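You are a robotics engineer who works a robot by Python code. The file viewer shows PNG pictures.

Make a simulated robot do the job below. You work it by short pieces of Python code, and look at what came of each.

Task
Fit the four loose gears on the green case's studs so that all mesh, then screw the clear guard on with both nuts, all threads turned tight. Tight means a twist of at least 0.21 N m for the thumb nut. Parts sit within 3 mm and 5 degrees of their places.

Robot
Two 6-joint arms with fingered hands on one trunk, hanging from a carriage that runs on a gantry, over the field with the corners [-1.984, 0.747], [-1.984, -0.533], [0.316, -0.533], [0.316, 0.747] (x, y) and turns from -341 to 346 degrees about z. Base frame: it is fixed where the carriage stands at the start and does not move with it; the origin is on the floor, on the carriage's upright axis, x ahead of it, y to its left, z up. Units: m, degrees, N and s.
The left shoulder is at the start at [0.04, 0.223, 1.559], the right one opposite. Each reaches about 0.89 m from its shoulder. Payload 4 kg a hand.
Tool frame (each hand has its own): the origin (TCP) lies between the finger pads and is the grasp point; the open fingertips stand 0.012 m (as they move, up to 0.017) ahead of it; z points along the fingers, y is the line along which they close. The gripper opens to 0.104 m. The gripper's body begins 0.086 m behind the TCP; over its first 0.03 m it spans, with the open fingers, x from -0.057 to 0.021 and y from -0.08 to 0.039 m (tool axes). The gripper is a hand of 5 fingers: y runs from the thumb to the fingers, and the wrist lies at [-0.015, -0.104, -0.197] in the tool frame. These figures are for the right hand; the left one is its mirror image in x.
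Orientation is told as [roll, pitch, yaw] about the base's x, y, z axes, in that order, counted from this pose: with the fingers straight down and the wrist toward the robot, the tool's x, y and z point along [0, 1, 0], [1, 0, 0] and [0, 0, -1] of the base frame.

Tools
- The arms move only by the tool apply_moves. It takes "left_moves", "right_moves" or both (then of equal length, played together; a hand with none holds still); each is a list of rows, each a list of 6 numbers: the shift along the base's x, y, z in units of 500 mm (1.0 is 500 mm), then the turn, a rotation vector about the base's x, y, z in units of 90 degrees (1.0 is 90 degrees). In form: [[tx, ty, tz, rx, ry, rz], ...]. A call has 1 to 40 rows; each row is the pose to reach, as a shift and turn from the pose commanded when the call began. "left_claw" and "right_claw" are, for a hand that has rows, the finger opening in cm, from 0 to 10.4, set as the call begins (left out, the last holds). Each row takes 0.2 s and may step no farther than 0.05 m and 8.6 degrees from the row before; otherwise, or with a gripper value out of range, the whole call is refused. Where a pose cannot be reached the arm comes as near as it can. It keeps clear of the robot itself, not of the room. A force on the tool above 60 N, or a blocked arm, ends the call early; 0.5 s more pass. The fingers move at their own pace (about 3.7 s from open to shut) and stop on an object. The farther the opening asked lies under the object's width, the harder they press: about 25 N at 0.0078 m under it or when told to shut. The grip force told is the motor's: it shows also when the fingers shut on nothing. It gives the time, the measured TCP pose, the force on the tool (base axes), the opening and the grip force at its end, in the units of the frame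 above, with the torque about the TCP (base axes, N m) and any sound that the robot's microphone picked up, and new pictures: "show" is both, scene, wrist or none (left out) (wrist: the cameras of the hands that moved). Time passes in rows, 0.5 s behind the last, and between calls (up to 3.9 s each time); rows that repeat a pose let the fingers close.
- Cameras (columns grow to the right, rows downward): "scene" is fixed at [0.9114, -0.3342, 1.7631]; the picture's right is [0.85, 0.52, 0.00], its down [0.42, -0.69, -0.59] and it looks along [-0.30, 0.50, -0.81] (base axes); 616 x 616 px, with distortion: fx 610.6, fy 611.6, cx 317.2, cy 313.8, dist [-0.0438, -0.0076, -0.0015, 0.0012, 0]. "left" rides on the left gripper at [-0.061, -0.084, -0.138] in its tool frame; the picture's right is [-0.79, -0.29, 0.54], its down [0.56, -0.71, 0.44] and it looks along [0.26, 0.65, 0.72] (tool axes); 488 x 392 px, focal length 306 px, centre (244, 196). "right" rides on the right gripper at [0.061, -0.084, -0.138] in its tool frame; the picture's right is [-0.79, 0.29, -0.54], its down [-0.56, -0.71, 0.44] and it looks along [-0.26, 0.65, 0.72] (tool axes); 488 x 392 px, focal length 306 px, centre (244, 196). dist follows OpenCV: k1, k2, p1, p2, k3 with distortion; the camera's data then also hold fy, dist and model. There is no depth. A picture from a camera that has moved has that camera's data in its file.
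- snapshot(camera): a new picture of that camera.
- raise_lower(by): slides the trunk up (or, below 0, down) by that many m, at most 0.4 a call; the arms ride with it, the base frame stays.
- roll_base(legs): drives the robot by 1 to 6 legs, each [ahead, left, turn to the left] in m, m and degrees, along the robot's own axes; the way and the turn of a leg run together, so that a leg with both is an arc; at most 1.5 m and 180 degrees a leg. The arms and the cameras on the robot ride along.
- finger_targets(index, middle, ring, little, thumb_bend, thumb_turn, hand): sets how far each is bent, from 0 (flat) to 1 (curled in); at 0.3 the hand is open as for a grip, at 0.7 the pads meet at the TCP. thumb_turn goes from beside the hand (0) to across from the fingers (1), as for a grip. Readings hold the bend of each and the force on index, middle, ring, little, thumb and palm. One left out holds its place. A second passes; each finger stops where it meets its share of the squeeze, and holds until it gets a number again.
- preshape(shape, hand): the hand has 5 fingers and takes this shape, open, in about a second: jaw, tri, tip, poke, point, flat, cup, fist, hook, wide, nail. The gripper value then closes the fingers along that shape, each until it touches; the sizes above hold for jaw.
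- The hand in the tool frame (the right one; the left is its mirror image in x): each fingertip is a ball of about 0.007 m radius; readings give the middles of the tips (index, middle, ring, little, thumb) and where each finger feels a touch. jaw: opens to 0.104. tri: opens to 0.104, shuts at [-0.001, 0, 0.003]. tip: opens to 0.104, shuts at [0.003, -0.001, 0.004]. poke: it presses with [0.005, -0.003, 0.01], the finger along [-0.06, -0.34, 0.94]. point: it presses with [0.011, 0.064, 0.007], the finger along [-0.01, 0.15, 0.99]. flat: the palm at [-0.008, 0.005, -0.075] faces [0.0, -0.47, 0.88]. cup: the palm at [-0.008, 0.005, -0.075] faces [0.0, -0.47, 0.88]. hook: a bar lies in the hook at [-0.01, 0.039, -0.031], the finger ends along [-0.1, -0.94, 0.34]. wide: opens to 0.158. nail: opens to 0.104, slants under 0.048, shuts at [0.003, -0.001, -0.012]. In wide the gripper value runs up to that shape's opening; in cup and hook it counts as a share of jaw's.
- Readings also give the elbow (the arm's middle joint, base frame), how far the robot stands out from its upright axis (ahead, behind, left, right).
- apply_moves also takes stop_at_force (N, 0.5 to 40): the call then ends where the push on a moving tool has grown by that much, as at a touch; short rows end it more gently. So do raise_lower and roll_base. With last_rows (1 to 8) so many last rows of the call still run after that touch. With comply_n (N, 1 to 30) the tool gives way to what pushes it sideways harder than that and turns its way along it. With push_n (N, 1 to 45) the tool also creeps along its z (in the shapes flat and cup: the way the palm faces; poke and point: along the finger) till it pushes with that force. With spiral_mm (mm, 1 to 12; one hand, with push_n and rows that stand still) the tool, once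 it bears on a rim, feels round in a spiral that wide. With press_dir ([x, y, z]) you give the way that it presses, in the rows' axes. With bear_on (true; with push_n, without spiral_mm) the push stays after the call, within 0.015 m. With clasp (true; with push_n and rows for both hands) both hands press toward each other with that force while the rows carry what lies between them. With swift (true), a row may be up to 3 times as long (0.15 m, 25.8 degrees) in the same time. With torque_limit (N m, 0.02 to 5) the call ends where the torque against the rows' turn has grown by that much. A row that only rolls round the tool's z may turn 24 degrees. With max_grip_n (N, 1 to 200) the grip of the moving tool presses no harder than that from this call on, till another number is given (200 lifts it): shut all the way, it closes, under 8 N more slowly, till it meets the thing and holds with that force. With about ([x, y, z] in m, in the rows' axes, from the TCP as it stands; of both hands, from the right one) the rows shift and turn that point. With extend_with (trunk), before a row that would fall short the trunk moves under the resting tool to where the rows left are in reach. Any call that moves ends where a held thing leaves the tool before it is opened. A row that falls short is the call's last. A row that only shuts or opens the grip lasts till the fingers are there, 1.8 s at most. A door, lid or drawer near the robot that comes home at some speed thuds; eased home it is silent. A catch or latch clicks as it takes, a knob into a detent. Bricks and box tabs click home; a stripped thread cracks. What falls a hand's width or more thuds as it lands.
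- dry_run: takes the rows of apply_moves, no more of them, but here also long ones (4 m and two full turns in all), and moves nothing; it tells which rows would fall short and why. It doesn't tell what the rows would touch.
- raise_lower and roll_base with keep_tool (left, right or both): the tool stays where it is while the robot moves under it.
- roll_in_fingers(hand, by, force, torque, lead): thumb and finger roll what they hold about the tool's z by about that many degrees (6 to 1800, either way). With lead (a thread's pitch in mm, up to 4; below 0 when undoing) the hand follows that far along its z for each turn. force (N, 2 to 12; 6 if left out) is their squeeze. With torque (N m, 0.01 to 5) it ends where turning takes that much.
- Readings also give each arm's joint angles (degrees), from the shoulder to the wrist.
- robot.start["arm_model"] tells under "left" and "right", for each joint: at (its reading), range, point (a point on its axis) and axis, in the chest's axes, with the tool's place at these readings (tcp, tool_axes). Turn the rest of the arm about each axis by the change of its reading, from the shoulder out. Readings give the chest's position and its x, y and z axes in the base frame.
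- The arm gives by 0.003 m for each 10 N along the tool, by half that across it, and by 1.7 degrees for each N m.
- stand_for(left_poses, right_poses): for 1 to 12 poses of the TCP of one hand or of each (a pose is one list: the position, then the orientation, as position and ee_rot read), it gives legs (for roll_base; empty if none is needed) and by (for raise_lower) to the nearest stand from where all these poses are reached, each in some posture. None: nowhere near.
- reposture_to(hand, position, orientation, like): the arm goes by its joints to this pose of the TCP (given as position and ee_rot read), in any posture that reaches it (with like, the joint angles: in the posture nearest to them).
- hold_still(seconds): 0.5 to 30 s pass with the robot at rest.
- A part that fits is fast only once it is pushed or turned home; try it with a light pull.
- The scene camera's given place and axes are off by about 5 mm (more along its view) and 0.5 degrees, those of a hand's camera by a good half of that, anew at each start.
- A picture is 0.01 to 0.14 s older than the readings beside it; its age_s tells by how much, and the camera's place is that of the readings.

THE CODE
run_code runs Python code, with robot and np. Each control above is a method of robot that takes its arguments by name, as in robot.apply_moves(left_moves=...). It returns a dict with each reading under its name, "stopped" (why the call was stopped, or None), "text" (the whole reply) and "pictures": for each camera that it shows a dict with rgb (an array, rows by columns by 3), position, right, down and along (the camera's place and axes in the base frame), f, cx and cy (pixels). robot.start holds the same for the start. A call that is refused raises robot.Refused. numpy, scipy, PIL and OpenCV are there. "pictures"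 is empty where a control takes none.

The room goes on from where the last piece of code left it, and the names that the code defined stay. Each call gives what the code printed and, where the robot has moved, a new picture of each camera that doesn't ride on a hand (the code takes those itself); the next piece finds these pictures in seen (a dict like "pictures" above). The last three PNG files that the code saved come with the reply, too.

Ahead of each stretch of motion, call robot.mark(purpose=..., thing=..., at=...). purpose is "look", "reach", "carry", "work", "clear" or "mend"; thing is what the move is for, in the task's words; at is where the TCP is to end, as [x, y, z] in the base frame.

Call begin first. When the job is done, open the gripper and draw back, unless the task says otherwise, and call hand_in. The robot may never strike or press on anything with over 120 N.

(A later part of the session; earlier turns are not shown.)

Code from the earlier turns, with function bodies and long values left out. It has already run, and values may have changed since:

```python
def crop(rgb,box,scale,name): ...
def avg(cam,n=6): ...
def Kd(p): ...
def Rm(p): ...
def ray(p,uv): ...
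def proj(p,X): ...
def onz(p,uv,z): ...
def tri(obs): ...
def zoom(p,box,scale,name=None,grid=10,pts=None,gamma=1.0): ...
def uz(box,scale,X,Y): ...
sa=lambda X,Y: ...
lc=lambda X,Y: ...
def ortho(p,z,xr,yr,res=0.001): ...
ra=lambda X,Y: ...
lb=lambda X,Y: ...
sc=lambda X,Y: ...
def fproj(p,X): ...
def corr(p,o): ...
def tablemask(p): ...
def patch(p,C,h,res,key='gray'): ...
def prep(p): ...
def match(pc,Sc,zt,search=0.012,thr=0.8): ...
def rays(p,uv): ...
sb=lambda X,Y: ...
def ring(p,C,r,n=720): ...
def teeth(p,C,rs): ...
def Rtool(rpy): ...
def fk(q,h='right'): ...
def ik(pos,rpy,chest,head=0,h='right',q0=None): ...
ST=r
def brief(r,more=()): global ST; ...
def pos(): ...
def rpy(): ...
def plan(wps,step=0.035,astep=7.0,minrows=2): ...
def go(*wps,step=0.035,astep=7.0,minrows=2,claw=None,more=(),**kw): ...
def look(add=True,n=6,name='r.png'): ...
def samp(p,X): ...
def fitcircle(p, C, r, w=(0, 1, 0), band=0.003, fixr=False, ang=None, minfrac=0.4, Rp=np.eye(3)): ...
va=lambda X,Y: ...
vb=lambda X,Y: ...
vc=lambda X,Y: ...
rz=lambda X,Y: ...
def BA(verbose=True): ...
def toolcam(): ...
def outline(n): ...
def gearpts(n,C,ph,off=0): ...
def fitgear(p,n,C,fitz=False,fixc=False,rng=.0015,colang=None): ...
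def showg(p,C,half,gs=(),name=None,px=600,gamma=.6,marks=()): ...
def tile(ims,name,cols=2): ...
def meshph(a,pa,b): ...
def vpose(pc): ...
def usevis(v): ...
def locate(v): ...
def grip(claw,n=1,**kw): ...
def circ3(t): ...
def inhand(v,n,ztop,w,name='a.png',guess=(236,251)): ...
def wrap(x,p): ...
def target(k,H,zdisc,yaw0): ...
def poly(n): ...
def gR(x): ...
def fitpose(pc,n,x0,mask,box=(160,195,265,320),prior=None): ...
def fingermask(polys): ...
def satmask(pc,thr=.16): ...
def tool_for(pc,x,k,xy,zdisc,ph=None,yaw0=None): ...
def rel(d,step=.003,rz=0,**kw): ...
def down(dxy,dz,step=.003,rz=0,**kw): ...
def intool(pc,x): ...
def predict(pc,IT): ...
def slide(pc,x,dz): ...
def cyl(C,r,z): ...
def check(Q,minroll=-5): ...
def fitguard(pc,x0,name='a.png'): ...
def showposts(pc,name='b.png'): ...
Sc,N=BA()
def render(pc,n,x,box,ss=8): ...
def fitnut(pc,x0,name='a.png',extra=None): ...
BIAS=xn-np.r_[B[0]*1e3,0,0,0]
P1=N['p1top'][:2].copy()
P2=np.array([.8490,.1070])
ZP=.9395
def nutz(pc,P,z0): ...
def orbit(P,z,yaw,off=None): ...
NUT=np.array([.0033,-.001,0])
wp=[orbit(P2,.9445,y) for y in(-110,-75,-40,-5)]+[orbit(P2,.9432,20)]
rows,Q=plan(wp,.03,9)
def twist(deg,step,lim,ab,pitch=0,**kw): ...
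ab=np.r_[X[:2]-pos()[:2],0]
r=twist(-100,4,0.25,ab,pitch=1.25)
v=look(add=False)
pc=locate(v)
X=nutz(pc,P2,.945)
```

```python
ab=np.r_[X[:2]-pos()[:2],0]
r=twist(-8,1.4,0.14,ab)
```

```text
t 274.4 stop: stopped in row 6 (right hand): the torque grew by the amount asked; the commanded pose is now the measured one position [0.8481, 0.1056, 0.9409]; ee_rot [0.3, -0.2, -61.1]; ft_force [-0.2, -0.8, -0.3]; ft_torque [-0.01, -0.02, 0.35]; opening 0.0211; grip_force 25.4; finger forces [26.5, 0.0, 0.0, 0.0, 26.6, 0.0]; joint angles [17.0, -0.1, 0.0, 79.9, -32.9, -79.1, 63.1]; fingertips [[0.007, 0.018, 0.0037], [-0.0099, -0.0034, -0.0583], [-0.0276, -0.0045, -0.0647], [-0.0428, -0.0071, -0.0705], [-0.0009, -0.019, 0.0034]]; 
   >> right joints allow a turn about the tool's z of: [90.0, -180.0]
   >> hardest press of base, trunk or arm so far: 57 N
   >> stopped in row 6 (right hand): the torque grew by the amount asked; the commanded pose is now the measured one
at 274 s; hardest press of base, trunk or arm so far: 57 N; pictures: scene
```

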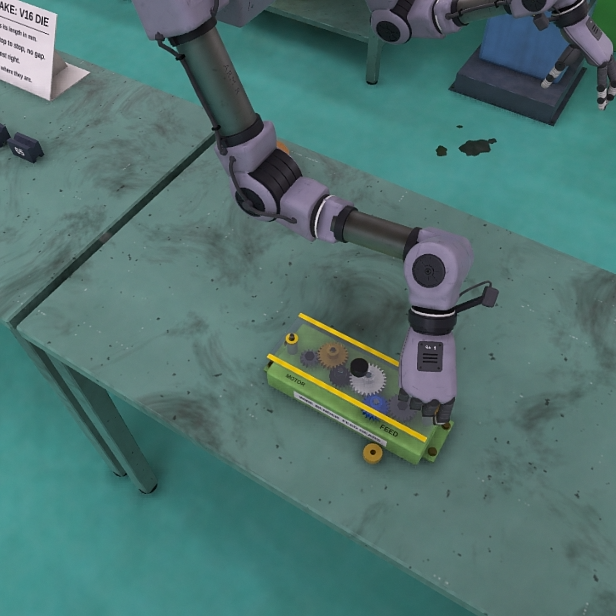

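```python
p0=pos();a0=rpy()
robot.mark(purpose='clear',thing='thumb nut',at=[p0[0],p0[1],.968])
grip(4.1,n=2)
p0=(p0+pos())/2;ST['right_position']=p0
NUT=np.array([.0034,-.0008,0])
g=np.r_[N['nutA'][:2],.8641]-Rtool([0,0,0])@NUT
robot.mark(purpose='reach',thing='second thumb nut',at=g.tolist())
wp=[[p0[0],p0[1],.963,-61],[.825,.06,.975,-25],[g[0]+.002,g[1]-.005,.95,-1],[g[0],g[1]-.003,.915,0],[g[0],g[1]-.001,.886,0]]
go(*wp,step=.028,astep=8,claw=4.1,more=('fingertips',))
v=look(add=False);pc=locate(v)
NB=fitcircle(pc,N['nutA'],.004,(1,0,0),band=.003);print(NB)
```

```text
t 276.1 stop: None position [0.8481, 0.1057, 0.9409]; ee_rot [0.2, -0.1, -61.7]; ft_force [0.0, -0.3, -0.4]; ft_torque [-0.03, -0.01, -0.02]; opening 0.0412; grip_force 0.0; finger forces [0.1, 0.0, 0.0, 0.0, 0.1, 0.0]; joint angles [17.1, -0.2, 0.0, 79.6, -33.1, -79.3, 63.7]; fingertips [[0.0076, 0.0276, 0.0041], [-0.0104, -0.0045, -0.0474], [-0.0259, -0.0073, -0.0562], [-0.0416, -0.0102, -0.0624], [-0.0007, -0.0291, 0.0037]]; 
   >> left_mean force: [0.14, -0.32, 0.1]
   >> right_mean force: [-0.13, -0.01, 0.2]
   >> right joints allow a turn about the tool's z of: [90.0, -180.0]
   >> hardest press of base, trunk or arm so far: 57 N
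t 279.8 stop: None position [0.7986, 0.0247, 0.8872]; ee_rot [-0.2, -0.1, -0.1]; ft_force [-0.2, -0.7, -0.1]; ft_torque [0.0, 0.0, -0.01]; opening 0.0412; grip_force 0.0; finger forces [0.0, 0.1, 0.0, 0.0, 0.0, 0.0]; joint angles [0.8, 26.2, 0.0, 89.3, 25.4, -53.1, 0.8]; fingertips [[0.0076, 0.0276, 0.0041], [-0.0104, -0.0045, -0.0474], [-0.0258, -0.0071, -0.0554], [-0.0416, -0.0102, -0.0624], [-0.0007, -0.0291, 0.0037]]; 
   >> right joints allow a turn about the tool's z of: [160.0, -100.0]
   >> hardest press of base, trunk or arm so far: 57 N
view - matches 17
visual tcp [0.7973 0.0253 0.8873] [-0.23 -0.15 -0.07] read [0.7986 0.0247 0.8872] [-0.2 -0.1 -0.1]
(array([0.79781309, 0.02863779, 0.86652318]), np.float64(0.004137816981145276), 82, 0.1)
at 280 s; hardest press of base, trunk or arm so far: 57 N; pictures: scene, r.png
```

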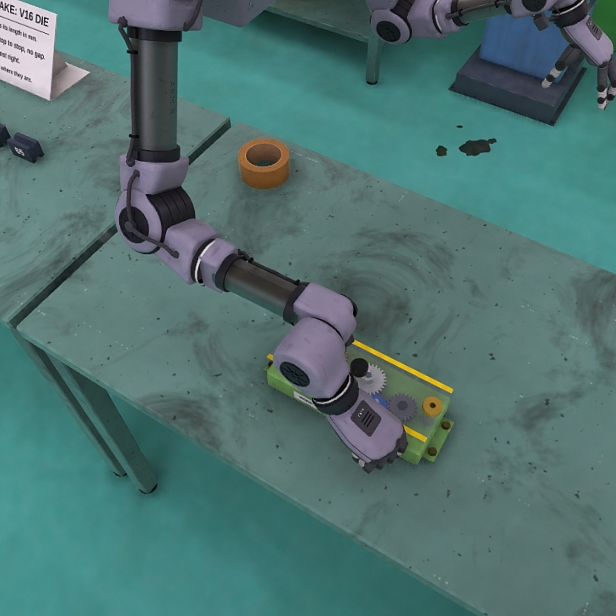

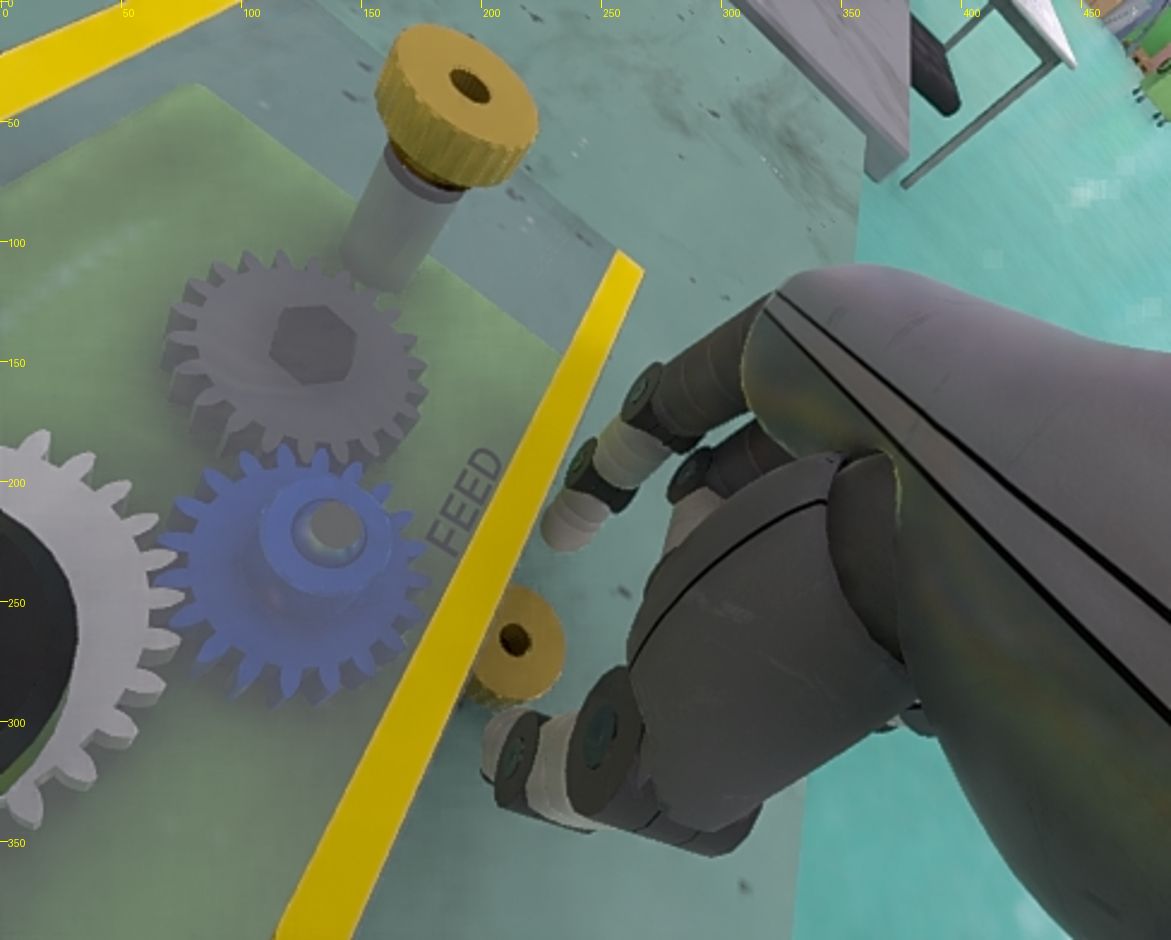

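```python
g=np.r_[NB[0][:2],.8641]-Rtool([0,0,0])@NUT
r=go([*g,0],step=.006,stop_at_force=4)
assert r['stopped'] is None
grip(0,n=2,max_grip_n=9)
v=look(add=False);pc=locate(v);vg=v
B=fitcircle(pc,NB[0],.004,(1,0,0),band=.003);print(B);print(Rtool(rpy()).T@(B[0]-pos()))
q=ST['right_joint angles']
for y in range(120,-181,-20):
    q,e,el=ik([*P1,.948],[0,0,y],np.array(ST['chest position']),.8,q0=q);print(y,q.round(0),round(e,1),el.round(2))
```

```text
t 281.1 stop: None position [0.8008, 0.0251, 0.8657]; ee_rot [0.2, 0.4, -0.1]; ft_force [0.0, 0.6, -0.4]; ft_torque [0.02, 0.01, 0.03]; opening 0.0412; grip_force 0.0; finger forces [0.0, 0.0, 0.1, 0.0, 0.0, 0.0]; joint angles [2.3, 24.5, 0.0, 84.3, 25.9, -50.4, -1.9]; 
   >> right joints allow a turn about the tool's z of: [140.0, -80.0]
   >> hardest press of base, trunk or arm so far: 57 N
t 282.8 stop: None position [0.8003, 0.0249, 0.8653]; ee_rot [0.2, 0.4, -0.2]; ft_force [0.4, -0.4, -0.4]; ft_torque [-0.01, -0.02, -0.01]; opening 0.0245; grip_force 8.8; finger forces [8.3, 0.1, 0.0, 0.0, 8.1, 0.0]; joint angles [2.2, 24.5, 0.0, 84.3, 25.8, -50.3, -1.9]; fingertips [[0.0064, 0.0168, 0.004], [-0.0101, -0.0037, -0.0542], [-0.0259, -0.0066, -0.0621], [-0.0414, -0.0094, -0.0668], [-0.0009, -0.0205, 0.0032]]; 
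   >> left_mean force: [0.1, 0.11, 0.1]
   >> right_mean force: [0.01, 0.21, 0.08]
   >> right joints allow a turn about the tool's z of: [140.0, -80.0]
   >> hardest press of base, trunk or arm so far: 57 N
view - matches 14
visual tcp [0.7999 0.0252 0.8638] [ 0.14  0.17 -0.12] read [0.8003 0.0249 0.8653] [ 0.2  0.4 -0.2]
(array([0.79775275, 0.02800239, 0.86652318]), np.float64(0.003996820044576894), 45, 0.13)
[ 0.00277256 -0.00213708 -0.00266368]
120 [  -8.   41.    0.  112.   78. -106.  -96.] 0.0 [0.34 0.01 1.16]
100 [-16.  50.   0. 115.  84. -85. -82.] 0.0 [ 0.32 -0.03  1.2 ]
80 [-26.  59.   0. 120.  85. -61. -65.] 0.0 [ 0.3  -0.06  1.25]
60 [-38.  65.   0. 125.  74. -40. -41.] 0.0 [ 0.29 -0.08  1.29]
40 [-44.  60.   0. 128.  47. -34.  -8.] 0.0 [ 0.25 -0.07  1.28]
20 [-44.  47.   0. 129.  24. -41.  14.] 0.0 [ 0.21 -0.02  1.23]
0 [-40.  32.   0. 131.   8. -52.  27.] 0.0 [0.18 0.05 1.18]
-20 [-35.  17.   0. 130.  -7. -63.  36.] 0.0 [0.18 0.13 1.13]
-40 [-30.   6.   0. 128. -21. -71.  47.] 0.0 [0.2  0.2  1.11]
-60 [-24.  -2.   0. 124. -33. -80.  60.] 0.0 [0.23 0.24 1.09]
-80 [-18.  -5.   0. 119. -41. -91.  75.] 0.0 [0.27 0.26 1.08]
-100 [ -12.   -5.    0.  113.  -43. -104.   90.] 0.0 [0.3  0.27 1.08]
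-120 [  -7.   -4.    0.  108.  -41. -115.  107.] 5.6 [0.33 0.26 1.07]
-140 [  -7.   -6.    0.  107.  -41. -115.  125.] 36.8 [0.33 0.27 1.08]
-160 [  -9.   -6.    0.  108.  -35. -115.  146.] 65.8 [0.32 0.27 1.08]
-180 [ -11.   -2.    0.  112.  -18. -115.  171.] 88.5 [0.31 0.24 1.08]
at 283 s; hardest press of base, trunk or arm so far: 57 N; pictures: scene, r.png
```

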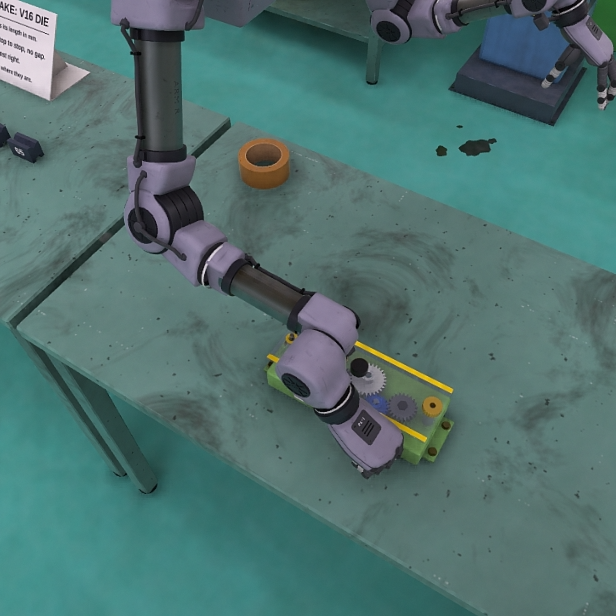

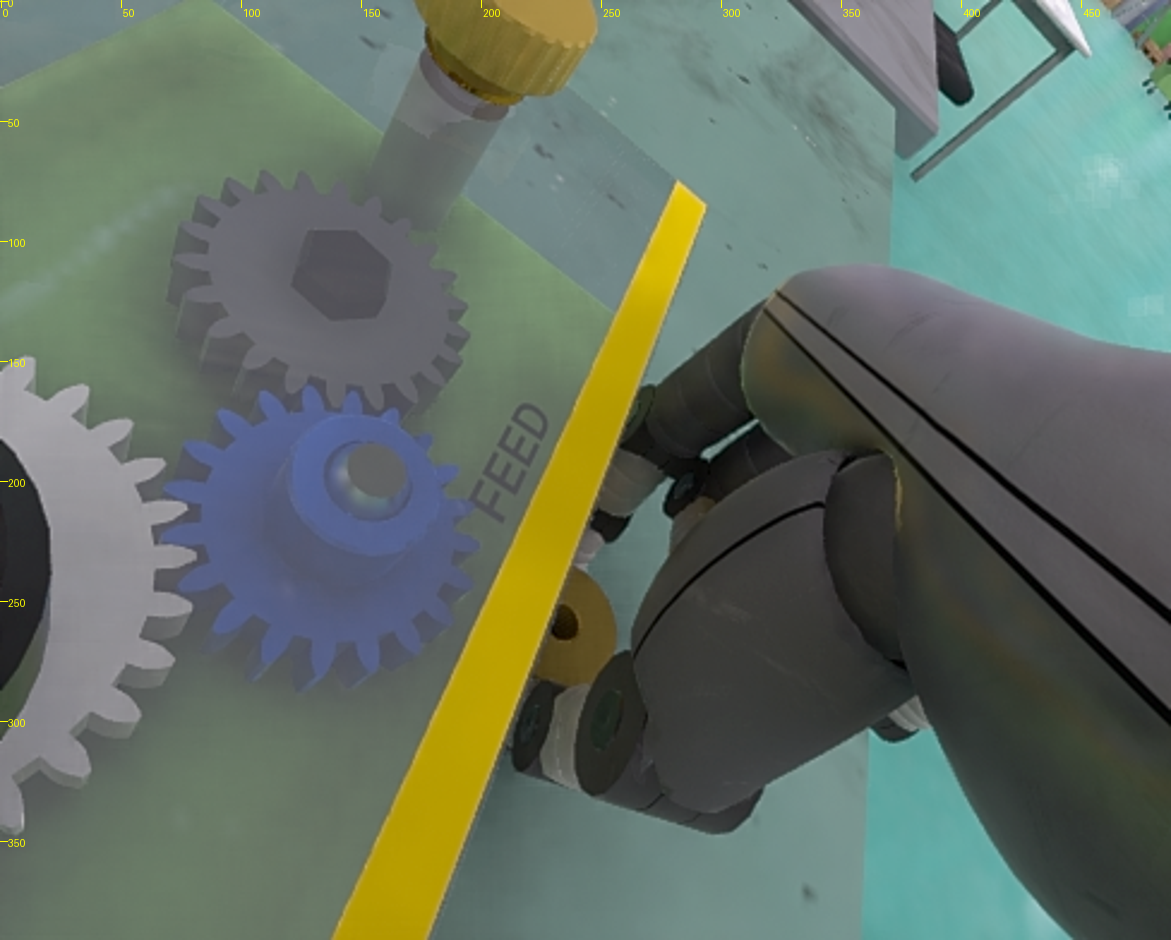

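```python
xn=np.r_[B[0]*1e3,0,0,0];IT=intool(pc,xn)
w=tool_for(pc,xn,'nut',P1,ZP+.017+.009,yaw0=-8);print(w,P1)
robot.mark(purpose='carry',thing='second thumb nut',at=[w[0],w[1],w[2]-.015])
p0=pos()
wp=[[p0[0],p0[1]-.003,.89,0],[.785,.016,.945,0],[.72,.04,.973,-3],[.64,.088,.973,-7],w]
print(robot.dry_run(right_moves=plan(wp,.028)[0])['text'])
go(*wp,step=.028,more=('fingertips',))
v=look(add=False);pc=locate(v)
x0=predict(pc,IT);print(x0.round(2).tolist())
xn=fitnut(pc,x0+BIAS,extra=np.r_[cyl(P1,.010,.929),cyl(P1,.009,.894),cyl(P1,.003,ZP)])-BIAS;print(xn.round(2).tolist())
rg=fitcircle(pc,np.r_[P1,.929],.010,(-1,0,1),fixr=True,ang=np.arange(80,200,3.));print(rg)
print(fitcircle(pc,np.r_[P1,.8937],.009,w=(0,1,-1),ang=np.arange(70,200,3.),fixr=True))
```

```text
[ 0.60304264  0.1038599   0.96282308  0.14058556  0.17317394 -8.02254121] [0.60132052 0.10689598]
every row is in reach
right fingertips at the last pose, as now bent (base frame): [[0.62, 0.107, 0.959], [0.597, 0.093, 1.017], [0.592, 0.078, 1.025], [0.587, 0.062, 1.03], [0.582, 0.105, 0.96]]
t 286.1 stop: None position [0.6029, 0.1034, 0.9621]; ee_rot [0.5, 0.1, -8.1]; ft_force [-0.1, 0.1, -0.3]; ft_torque [0.01, -0.01, 0.02]; opening 0.0251; grip_force 8.8; finger forces [8.2, 0.1, 0.1, 0.0, 8.2, 0.0]; joint angles [-39.8, 31.1, 0.0, 132.9, 3.1, -57.1, 35.9]; fingertips [[0.0064, 0.0168, 0.004], [-0.0108, -0.003, -0.0583], [-0.0273, -0.0037, -0.0644], [-0.0426, -0.0069, -0.0695], [0.0013, -0.0208, 0.0025]]; 
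   >> right joints allow a turn about the tool's z of: [100.0, -60.0]
   >> hardest press of base, trunk or arm so far: 57 N
view - matches 41
visual tcp [0.6018 0.1044 0.9626] [ 0.37 -0.02 -8.12] read [0.6029 0.1034 0.9621] [ 0.5  0.1 -8.1]
[600.09, 107.4, 965.24, 0.2, -0.22, -8.0]
pose [601.   107.34 963.21   1.32  -2.23  -8.  ] cost 967.9 n 2699 it 7
[601.18, 107.14, 962.88, 0.62, -2.94, -8.0]
(array([0.60051407, 0.10741541, 0.929     ]), 0.01, 40, 0.05)
(array([0.60116721, 0.10717988, 0.8937    ]), 0.009, 24, 0.05)
at 286 s; hardest press of base, trunk or arm so far: 57 N; pictures: scene, r.png, a.png
```

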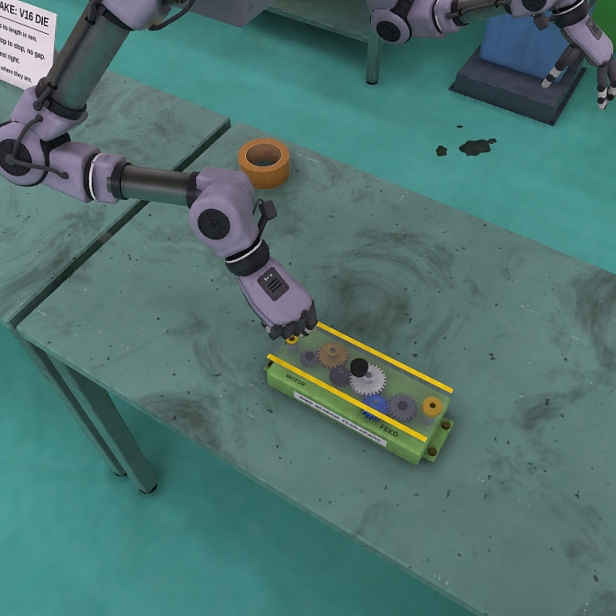

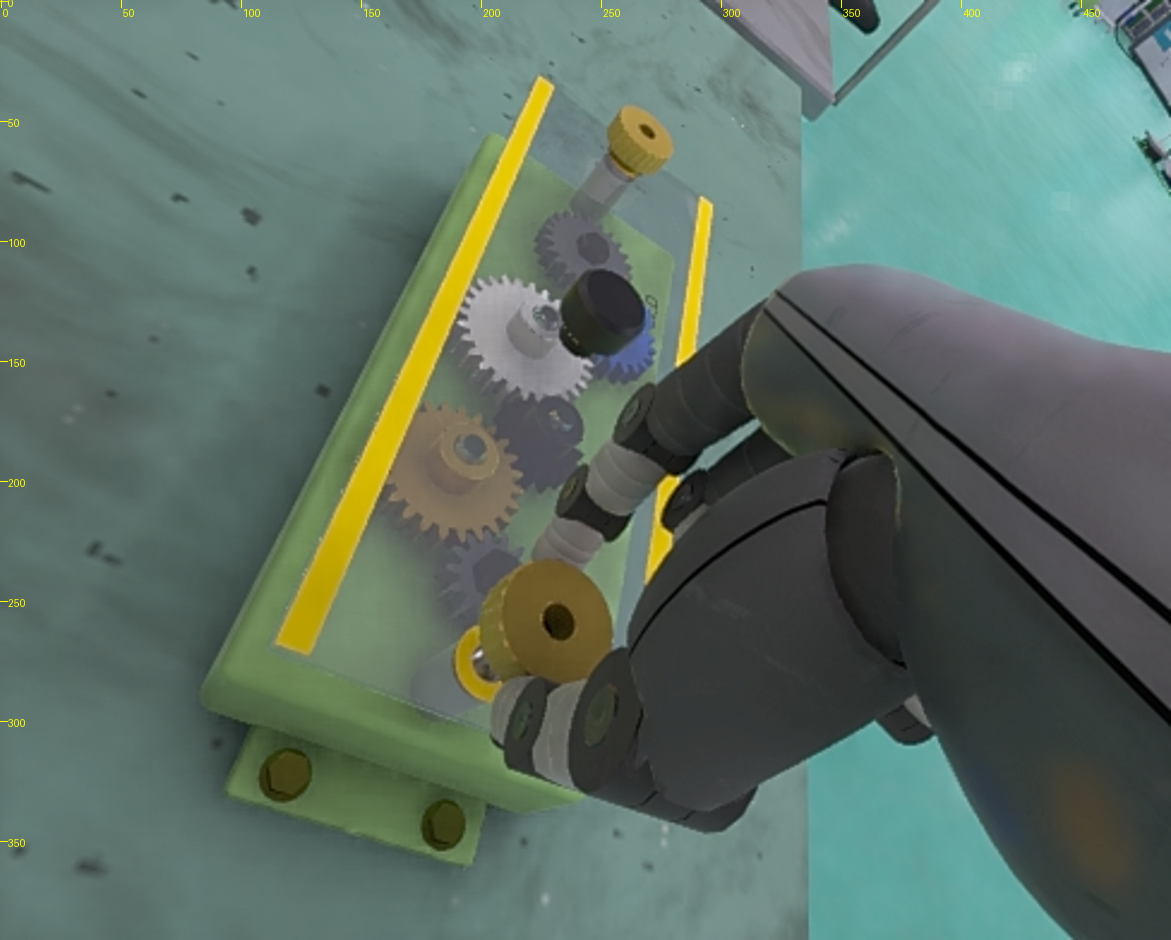

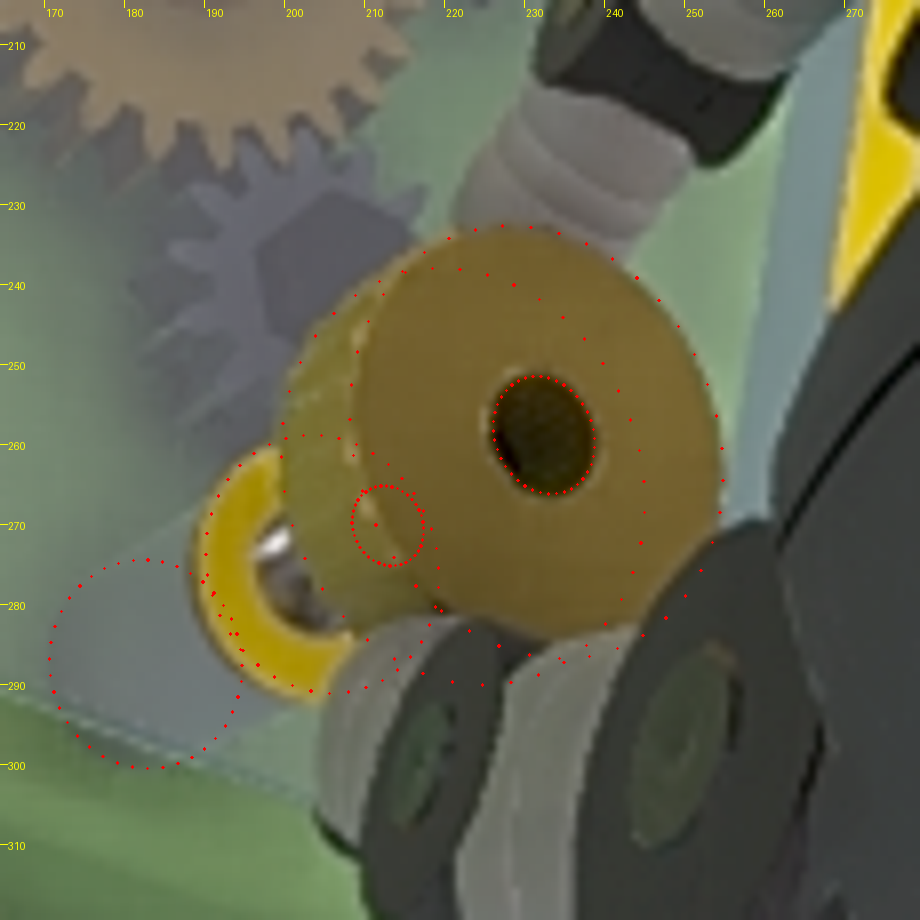

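```python
rows=[[.0005/.5,-.0005/.5,-dz/.5,-.4/90,1.3/90,0] for dz in np.r_[.002,.004,np.arange(.0055,.0195,.0015)]]
r=robot.apply_moves(right_moves=rows,stop_at_force=3.5);brief(r,('fingertips',))
v=look(add=False);pc=locate(v);X=nutz(pc,P1,pos()[2]+.002);print(Rtool(rpy()).T@(X-pos()))
```

```text
t 288.9 stop: stopped in row 11 (right hand): the force on the tool changed by as much as was asked; the commanded pose now lies on the row's line, as far along as the tool got position [0.6019, 0.1034, 0.9495]; ee_rot [0.0, 1.3, -8.1]; ft_force [-0.9, 2.1, 0.6]; ft_torque [-0.03, 0.0, 0.02]; opening 0.024; grip_force 9.4; finger forces [8.2, 0.0, 0.0, 0.0, 9.3, 0.0]; joint angles [-37.7, 28.5, 0.0, 130.5, 4.0, -58.0, 32.2]; fingertips [[0.0064, 0.0168, 0.004], [-0.0108, -0.003, -0.0583], [-0.0273, -0.0037, -0.0644], [-0.0426, -0.0069, -0.0695], [-0.0011, -0.0212, 0.0032]]; 
   >> right joints allow a turn about the tool's z of: [100.0, -130.0]
   >> hardest press of base, trunk or arm so far: 57 N
   >> stopped in row 11 (right hand): the force on the tool changed by as much as was asked; the commanded pose now lies on the row's line, as far along as the tool got
view - matches 31
visual tcp [0.6028 0.1035 0.9479] [-0.09  1.38 -8.07] read [0.6019 0.1034 0.9495] [ 0.   1.3 -8.1]
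nut top on axis [0.6014 0.107  0.9497] (np.float64(0.0041384402576038135), 90, 0.05)
[ 0.00323826 -0.00197536 -0.00178075]
at 289 s; hardest press of base, trunk or arm so far: 57 N; pictures: scene, r.png
```

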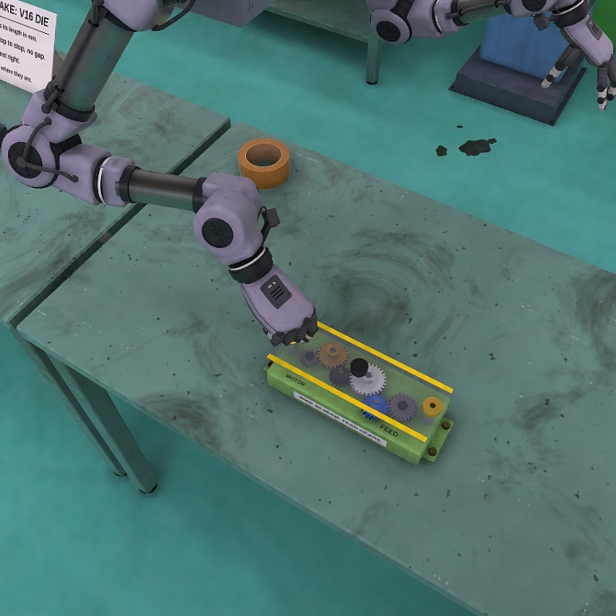

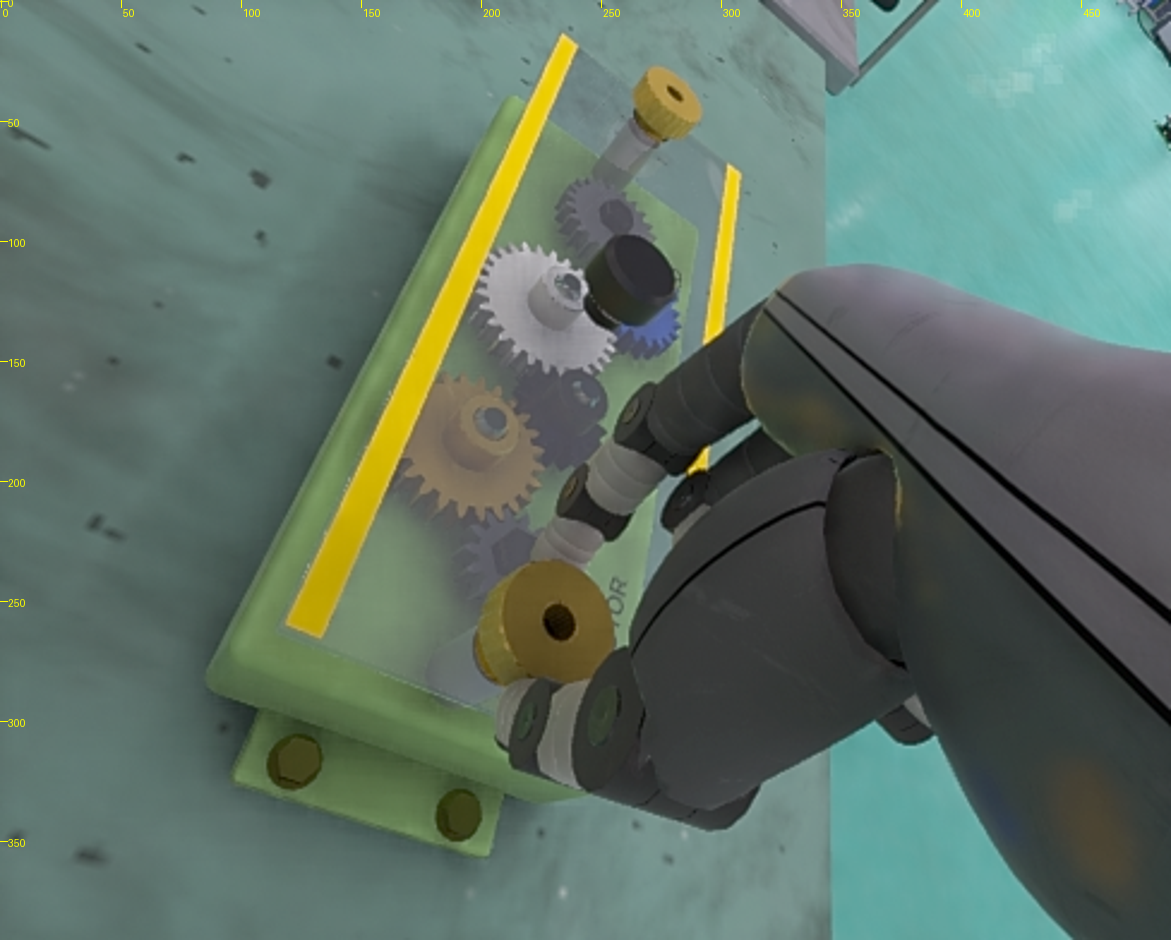

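```python
robot.mark(purpose='work',thing='second thumb nut',at=[.602,.105,.942])
r=robot.roll_in_fingers(hand='right',by=720,force=6,lead=1.3);brief(r,('fingertips',))
v=look(add=False);pc=locate(v);X=nutz(pc,P1,.947);print(Rtool(rpy()).T@(X-pos()))
```

```text
t 343.3 stop: None position [0.6025, 0.106, 0.9467]; ee_rot [0.3, 1.4, -8.3]; ft_force [0.9, -0.7, 0.2]; ft_torque [-0.01, 0.01, -0.02]; opening 0.0336; grip_force 0.0; finger forces [0.0, 0.0, 0.0, 0.0, 0.0, 0.1]; joint angles [-37.5, 26.9, 0.0, 130.4, 3.7, -58.2, 31.3]; fingertips [[0.0082, 0.0227, 0.0043], [-0.0102, -0.004, -0.0479], [-0.0268, -0.0069, -0.0559], [-0.0424, -0.0091, -0.0631], [-0.0009, -0.0246, 0.0032]]; 
   >> left_mean force: [-0.06, 0.18, 0.06]
   >> right_mean force: [-0.06, 0.01, 0.09]
   >> hardest press of base, trunk or arm so far: 57 N
   >> fingers rolled: 720.0
   >> strokes: 6
view - matches 29
visual tcp [0.6021 0.1068 0.9458] [ 0.26  1.38 -8.28] read [0.6025 0.106  0.9467] [ 0.3  1.4 -8.3]
nut top on axis [0.6013 0.1068 0.9474] (np.float64(0.0041387955550088555), 90, 0.05)
[-4.92174681e-05 -9.25355931e-04 -1.58497529e-03]
at 343 s; hardest press of base, trunk or arm so far: 57 N; pictures: scene, r.png
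```

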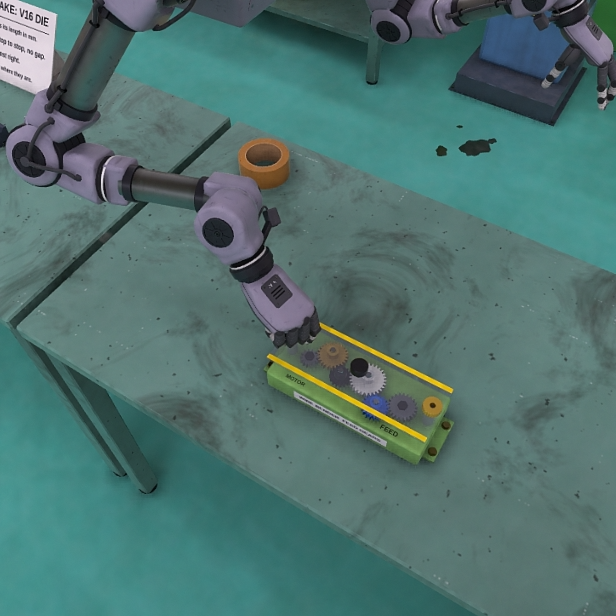

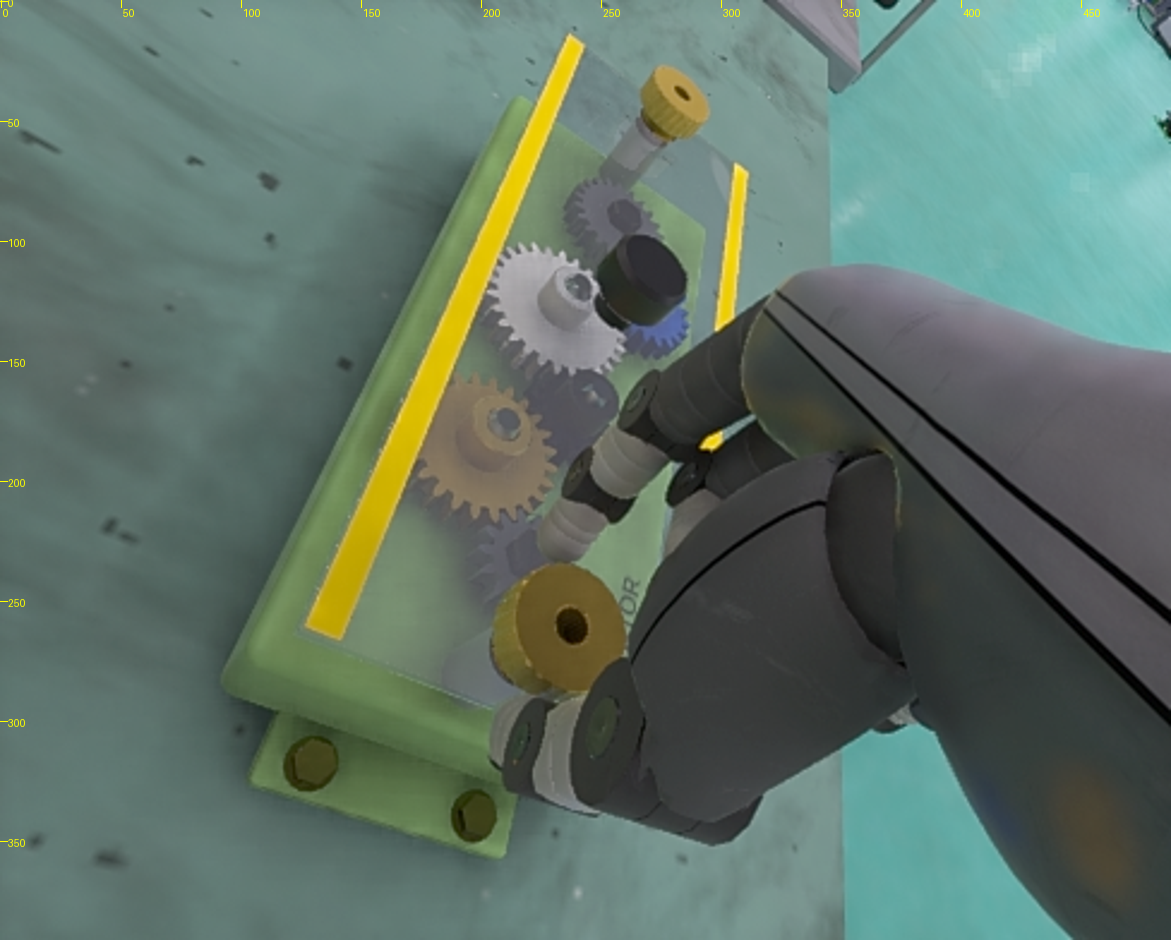

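```python
r=robot.roll_in_fingers(hand='right',by=680,force=6,lead=1.3);brief(r,('fingertips',))
v=look(add=False);pc=locate(v);X=nutz(pc,P1,.945);print(Rtool(rpy()).T@(X-pos()))
```

```text
t 398.1 stop: None position [0.6022, 0.108, 0.9443]; ee_rot [2.5, 0.4, 30.9]; ft_force [-0.5, -1.1, 0.7]; ft_torque [0.0, 0.02, -0.01]; opening 0.0356; grip_force 0.1; finger forces [0.1, 0.0, 0.0, 0.1, 0.0, 0.0]; joint angles [-43.3, 55.7, 0.0, 127.3, 40.9, -36.2, 1.2]; fingertips [[0.0086, 0.0236, 0.0041], [-0.0102, -0.004, -0.0479], [-0.0268, -0.0069, -0.0559], [-0.0423, -0.0096, -0.0631], [-0.0009, -0.0246, 0.0032]]; 
   >> left_mean force: [-0.05, 0.15, -0.1]
   >> right_mean force: [-0.19, 0.1, -0.26]
   >> hardest press of base, trunk or arm so far: 57 N
   >> fingers rolled: 680.0
   >> strokes: 6
view - matches 93
visual tcp [0.602  0.1085 0.9432] [ 2.45  0.41 30.95] read [0.6022 0.108  0.9443] [ 2.5  0.4 30.9]
nut top on axis [0.6013 0.1068 0.9452] (np.float64(0.004227439133193856), 90, 0.05)
[-0.00100098 -0.00146616 -0.00210617]
at 398 s; hardest press of base, trunk or arm so far: 57 N; pictures: scene, r.png
```

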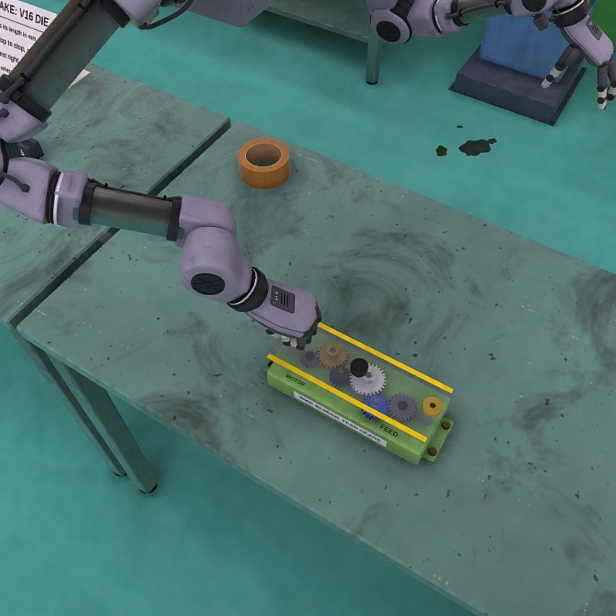

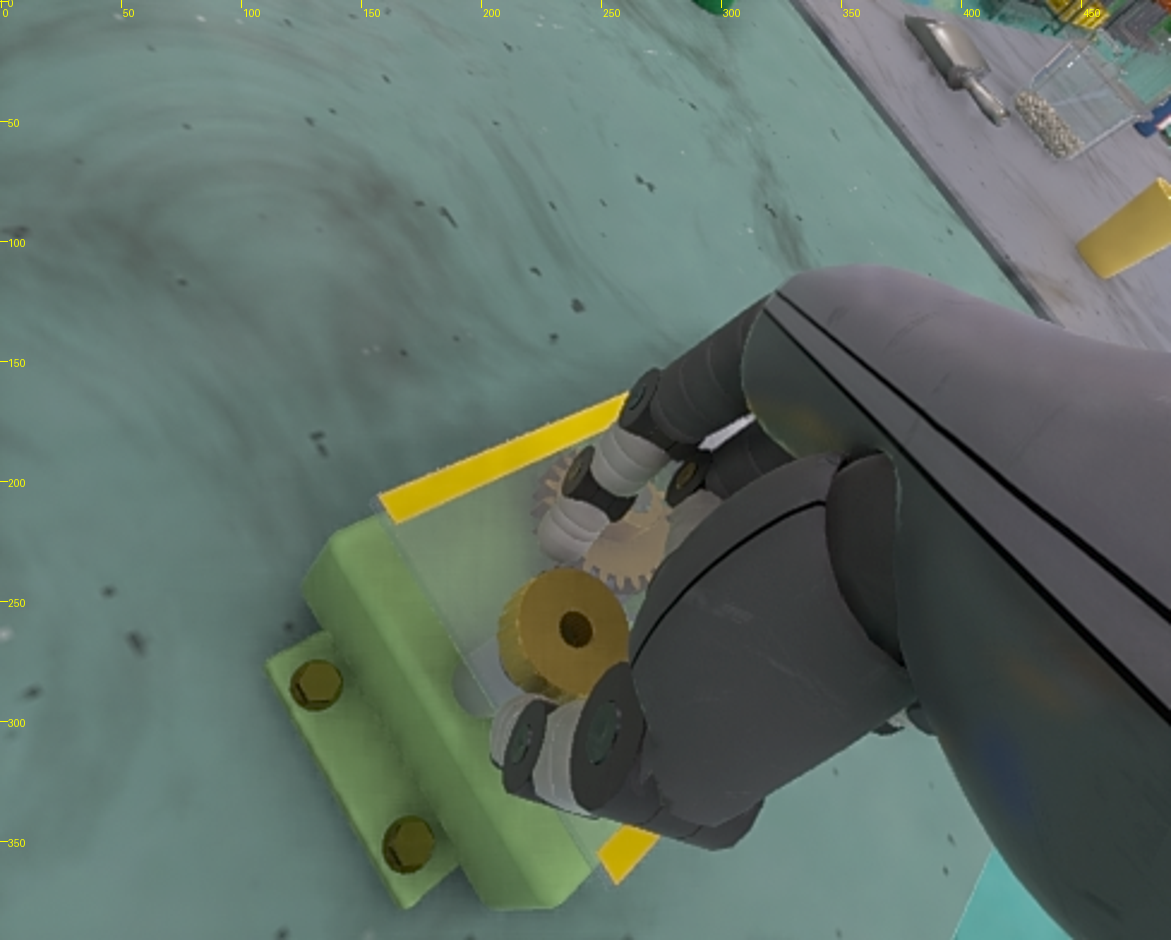

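```python
NUT=np.array([.0028,-.0008,0])
def stroke(y0,y1):
    ys=np.linspace(rpy()[2],y0,5)[1:]
    go(*[orbit(P1,.9425,y) for y in ys],step=.03,astep=9,claw=3.9)
    v=look(add=False,name=None);pc=locate(v);X=nutz(pc,P1,.945);o=Rtool(rpy()).T@(X-pos());print(o)
    assert np.linalg.norm((o-NUT)[:2])<.003
    ab=np.r_[X[:2]-pos()[:2],0]
    grip(0,n=3,max_grip_n=30)
    r=twist(y1-y0,5,0.22,ab,pitch=1.25)
    v=look(add=False);pc=locate(v);X=nutz(pc,P1,.945);print(Rtool(rpy()).T@(X-pos()))
    return r,X
r,X=stroke(100,-50)
```

```text
t 400.8 stop: None position [0.6047, 0.1083, 0.9427]; ee_rot [-0.1, 0.0, 100.0]; ft_force [-0.1, -0.7, 0.3]; ft_torque [0.01, 0.0, 0.03]; opening 0.0388; grip_force 0.2; finger forces [0.1, 0.0, 0.0, 0.0, 0.1, 0.0]; joint angles [-15.4, 48.9, 0.0, 114.2, 83.2, -85.4, -82.4]; 
   >> right joints allow a turn about the tool's z of: [210.0, -30.0]
   >> hardest press of base, trunk or arm so far: 57 N
view - matches 70
visual tcp [0.6035 0.1084 0.9429] [-3.0000e-01  3.0000e-02  1.0002e+02] read [0.6047 0.1083 0.9427] [ -0.1   0.  100. ]
nut top on axis [0.6015 0.1068 0.9454] (np.float64(0.0042439053755374476), 90, 0.05)
[ 0.00227048 -0.00117124 -0.00246771]
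t 402.7 stop: None position [0.6023, 0.1076, 0.9425]; ee_rot [0.0, 0.0, 99.9]; ft_force [-3.9, -2.0, 1.1]; ft_torque [-0.03, 0.0, -0.04]; opening 0.0217; grip_force 24.9; finger forces [22.4, 0.0, 0.1, 0.0, 22.2, 0.0]; joint angles [-15.5, 49.0, 0.0, 114.3, 83.3, -85.3, -82.3]; fingertips [[0.007, 0.015, 0.0045], [-0.0097, -0.0032, -0.0573], [-0.0272, -0.0061, -0.0641], [-0.0426, -0.0096, -0.0692], [-0.0028, -0.0203, 0.0017]]; 
   >> left_mean force: [0.06, 0.03, 0.1]
   >> right_mean force: [-1.56, -0.54, 0.14]
   >> right joints allow a turn about the tool's z of: [210.0, -30.0]
   >> hardest press of base, trunk or arm so far: 57 N
t 409.2 stop: None position [0.6021, 0.1052, 0.9415]; ee_rot [-0.1, 0.1, -50.2]; ft_force [1.1, 1.5, 0.2]; ft_torque [-0.01, 0.04, 0.06]; opening 0.0246; grip_force 12.5; finger forces [10.7, 0.1, 0.1, 0.0, 10.3, 0.0]; joint angles [-27.4, 2.5, 0.0, 124.8, -27.3, -75.0, 54.5]; fingertips [[0.0074, 0.0166, 0.0045], [-0.0102, -0.0018, -0.0593], [-0.0265, -0.0036, -0.0661], [-0.0432, -0.0071, -0.0708], [-0.0001, -0.021, 0.0031]]; 
   >> right joints allow a turn about the tool's z of: [60.0, -180.0]
   >> hardest press of base, trunk or arm so far: 57 N
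view - matches 7
visual tcp [0.6014 0.105  0.9413] [-5.000e-02  4.000e-02 -5.015e+01] read [0.6021 0.1052 0.9415] [ -0.1   0.1 -50.2]
nut top on axis [0.6011 0.1069 0.9444] (np.float64(0.004144968118293798), 90, 0.05)
[ 0.00104511 -0.00161469 -0.00309931]
at 409 s; hardest press of base, trunk or arm so far: 57 N; pictures: scene, r.png
```

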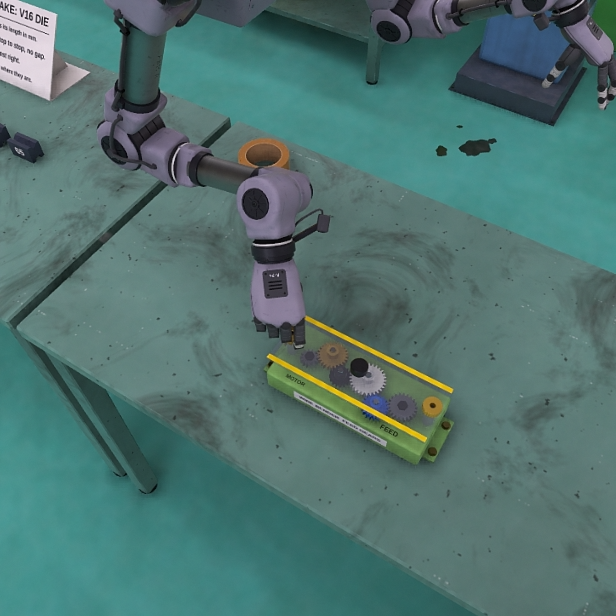

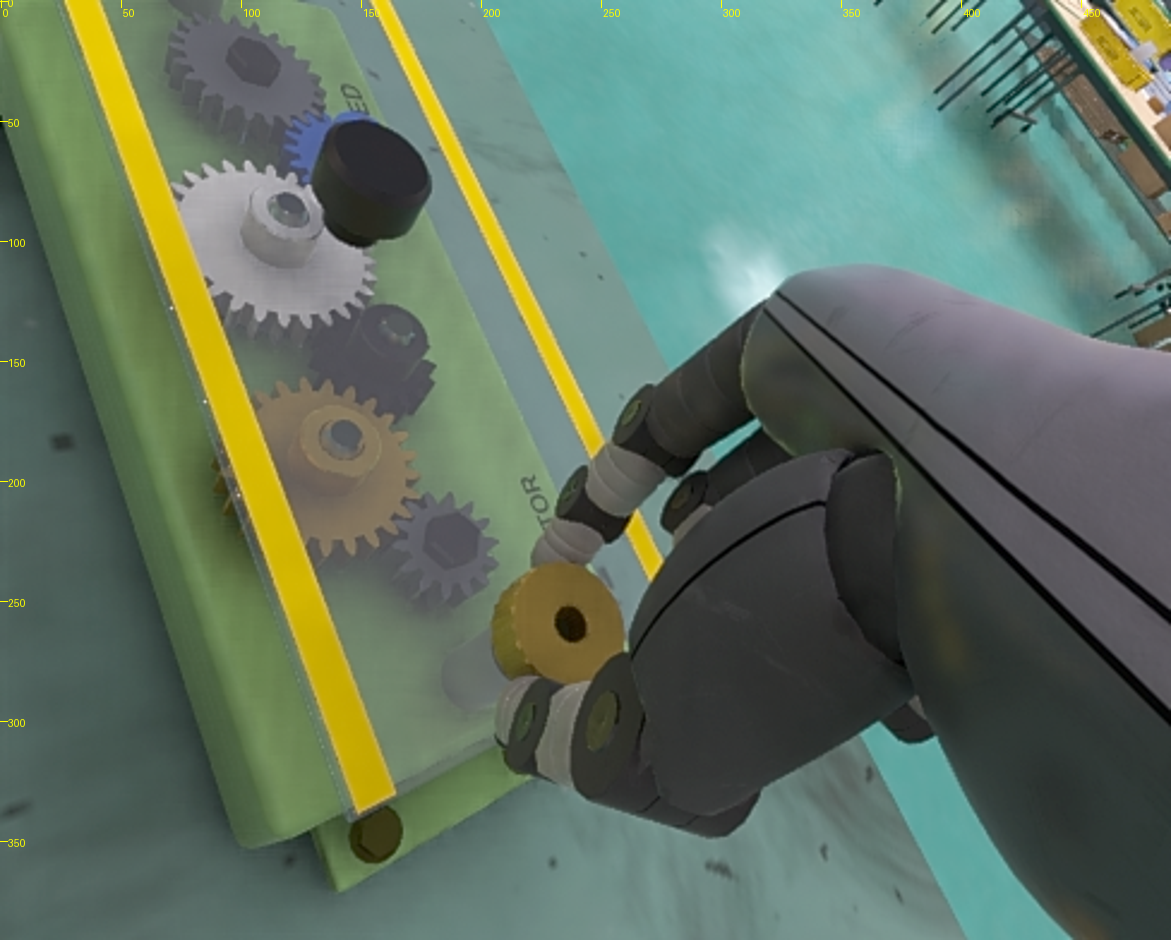

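```python
grip(3.8,n=2)
NUT=np.array([.0033,-.0008,0])
r,X=stroke(45,-50)
```

```text
t 410.7 stop: None position [0.6019, 0.1048, 0.9414]; ee_rot [-0.1, 0.2, -50.2]; ft_force [-0.3, -0.2, 0.7]; ft_torque [0.0, -0.01, 0.0]; opening 0.0383; grip_force 0.2; finger forces [0.0, 0.0, 0.0, 0.1, 0.0, 0.0]; joint angles [-27.4, 2.6, 0.0, 124.8, -27.2, -75.0, 54.4]; fingertips [[0.0078, 0.0251, 0.004], [-0.0103, -0.0043, -0.0488], [-0.0259, -0.0068, -0.057], [-0.0416, -0.0095, -0.0619], [0.0, -0.0271, 0.0028]]; 
   >> left_mean force: [0.07, 0.01, 0.01]
   >> right_mean force: [-0.01, 0.23, 0.21]
   >> right joints allow a turn about the tool's z of: [60.0, -180.0]
   >> hardest press of base, trunk or arm so far: 57 N
t 414.2 stop: None position [0.6039, 0.1045, 0.9447]; ee_rot [-0.2, -0.4, 45.0]; ft_force [-0.7, 0.0, -0.6]; ft_torque [0.01, 0.0, 0.03]; opening 0.0392; grip_force 0.1; finger forces [0.1, 0.1, 0.0, 0.0, 0.1, 0.0]; joint angles [-42.8, 62.0, 0.0, 126.1, 54.9, -33.4, -17.9]; 
   >> right joints allow a turn about the tool's z of: [160.0, -80.0]
   >> hardest press of base, trunk or arm so far: 57 N
view - matches 101
visual tcp [0.6038 0.1044 0.9435] [-0.29 -0.3  44.9 ] read [0.6039 0.1045 0.9447] [-0.2 -0.4 45. ]
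nut top on axis [0.6013 0.1069 0.945 ] (np.float64(0.004197062474224706), 90, 0.05)
[ 3.48551985e-03 -6.65354920e-05 -1.45642644e-03]
t 416.1 stop: None position [0.603, 0.1048, 0.943]; ee_rot [-0.1, -0.5, 44.8]; ft_force [-1.6, 1.9, 0.5]; ft_torque [0.03, 0.0, -0.01]; opening 0.0228; grip_force 24.9; finger forces [23.3, 0.1, 0.0, 0.0, 21.9, 0.0]; joint angles [-42.8, 61.9, 0.0, 126.1, 54.8, -33.5, -17.8]; fingertips [[0.0076, 0.0175, 0.0039], [-0.01, -0.0035, -0.0566], [-0.0268, -0.0065, -0.0648], [-0.0422, -0.0089, -0.0689], [-0.002, -0.0191, 0.0021]]; 
   >> left_mean force: [0.09, -0.02, 0.13]
   >> right_mean force: [-0.43, 0.83, -0.02]
   >> right joints allow a turn about the tool's z of: [160.0, -80.0]
   >> hardest press of base, trunk or arm so far: 57 N
t 419.6 stop: stopped in row 10 (right hand): the torque grew by the amount asked; the commanded pose is now the measured one position [0.6014, 0.1078, 0.9435]; ee_rot [0.4, -0.2, -1.5]; ft_force [0.0, 4.2, 0.9]; ft_torque [0.01, -0.02, 0.19]; opening 0.0223; grip_force 24.8; finger forces [24.8, 0.0, 0.0, 0.0, 21.4, 0.0]; joint angles [-40.3, 31.5, 0.0, 129.8, 7.2, -51.3, 28.4]; fingertips [[0.0076, 0.0175, 0.0039], [-0.0101, -0.003, -0.0595], [-0.0269, -0.0052, -0.0652], [-0.0438, -0.0074, -0.0716], [0.0004, -0.0189, 0.0023]]; 
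   >> right joints allow a turn about the tool's z of: [110.0, -130.0]
   >> hardest press of base, trunk or arm so far: 57 N
   >> stopped in row 10 (right hand): the torque grew by the amount asked; the commanded pose is now the measured one
view - matches 46
visual tcp [0.6009 0.1076 0.9429] [ 0.38 -0.21 -1.48] read [0.6014 0.1078 0.9435] [ 0.4 -0.2 -1.5]
nut top on axis [0.6013 0.1069 0.9446] (np.float64(0.0041656120144930725), 88, 0.05)
[-0.00060175  0.00042593 -0.00166495]
at 420 s; hardest press of base, trunk or arm so far: 57 N; pictures: scene, r.png
```

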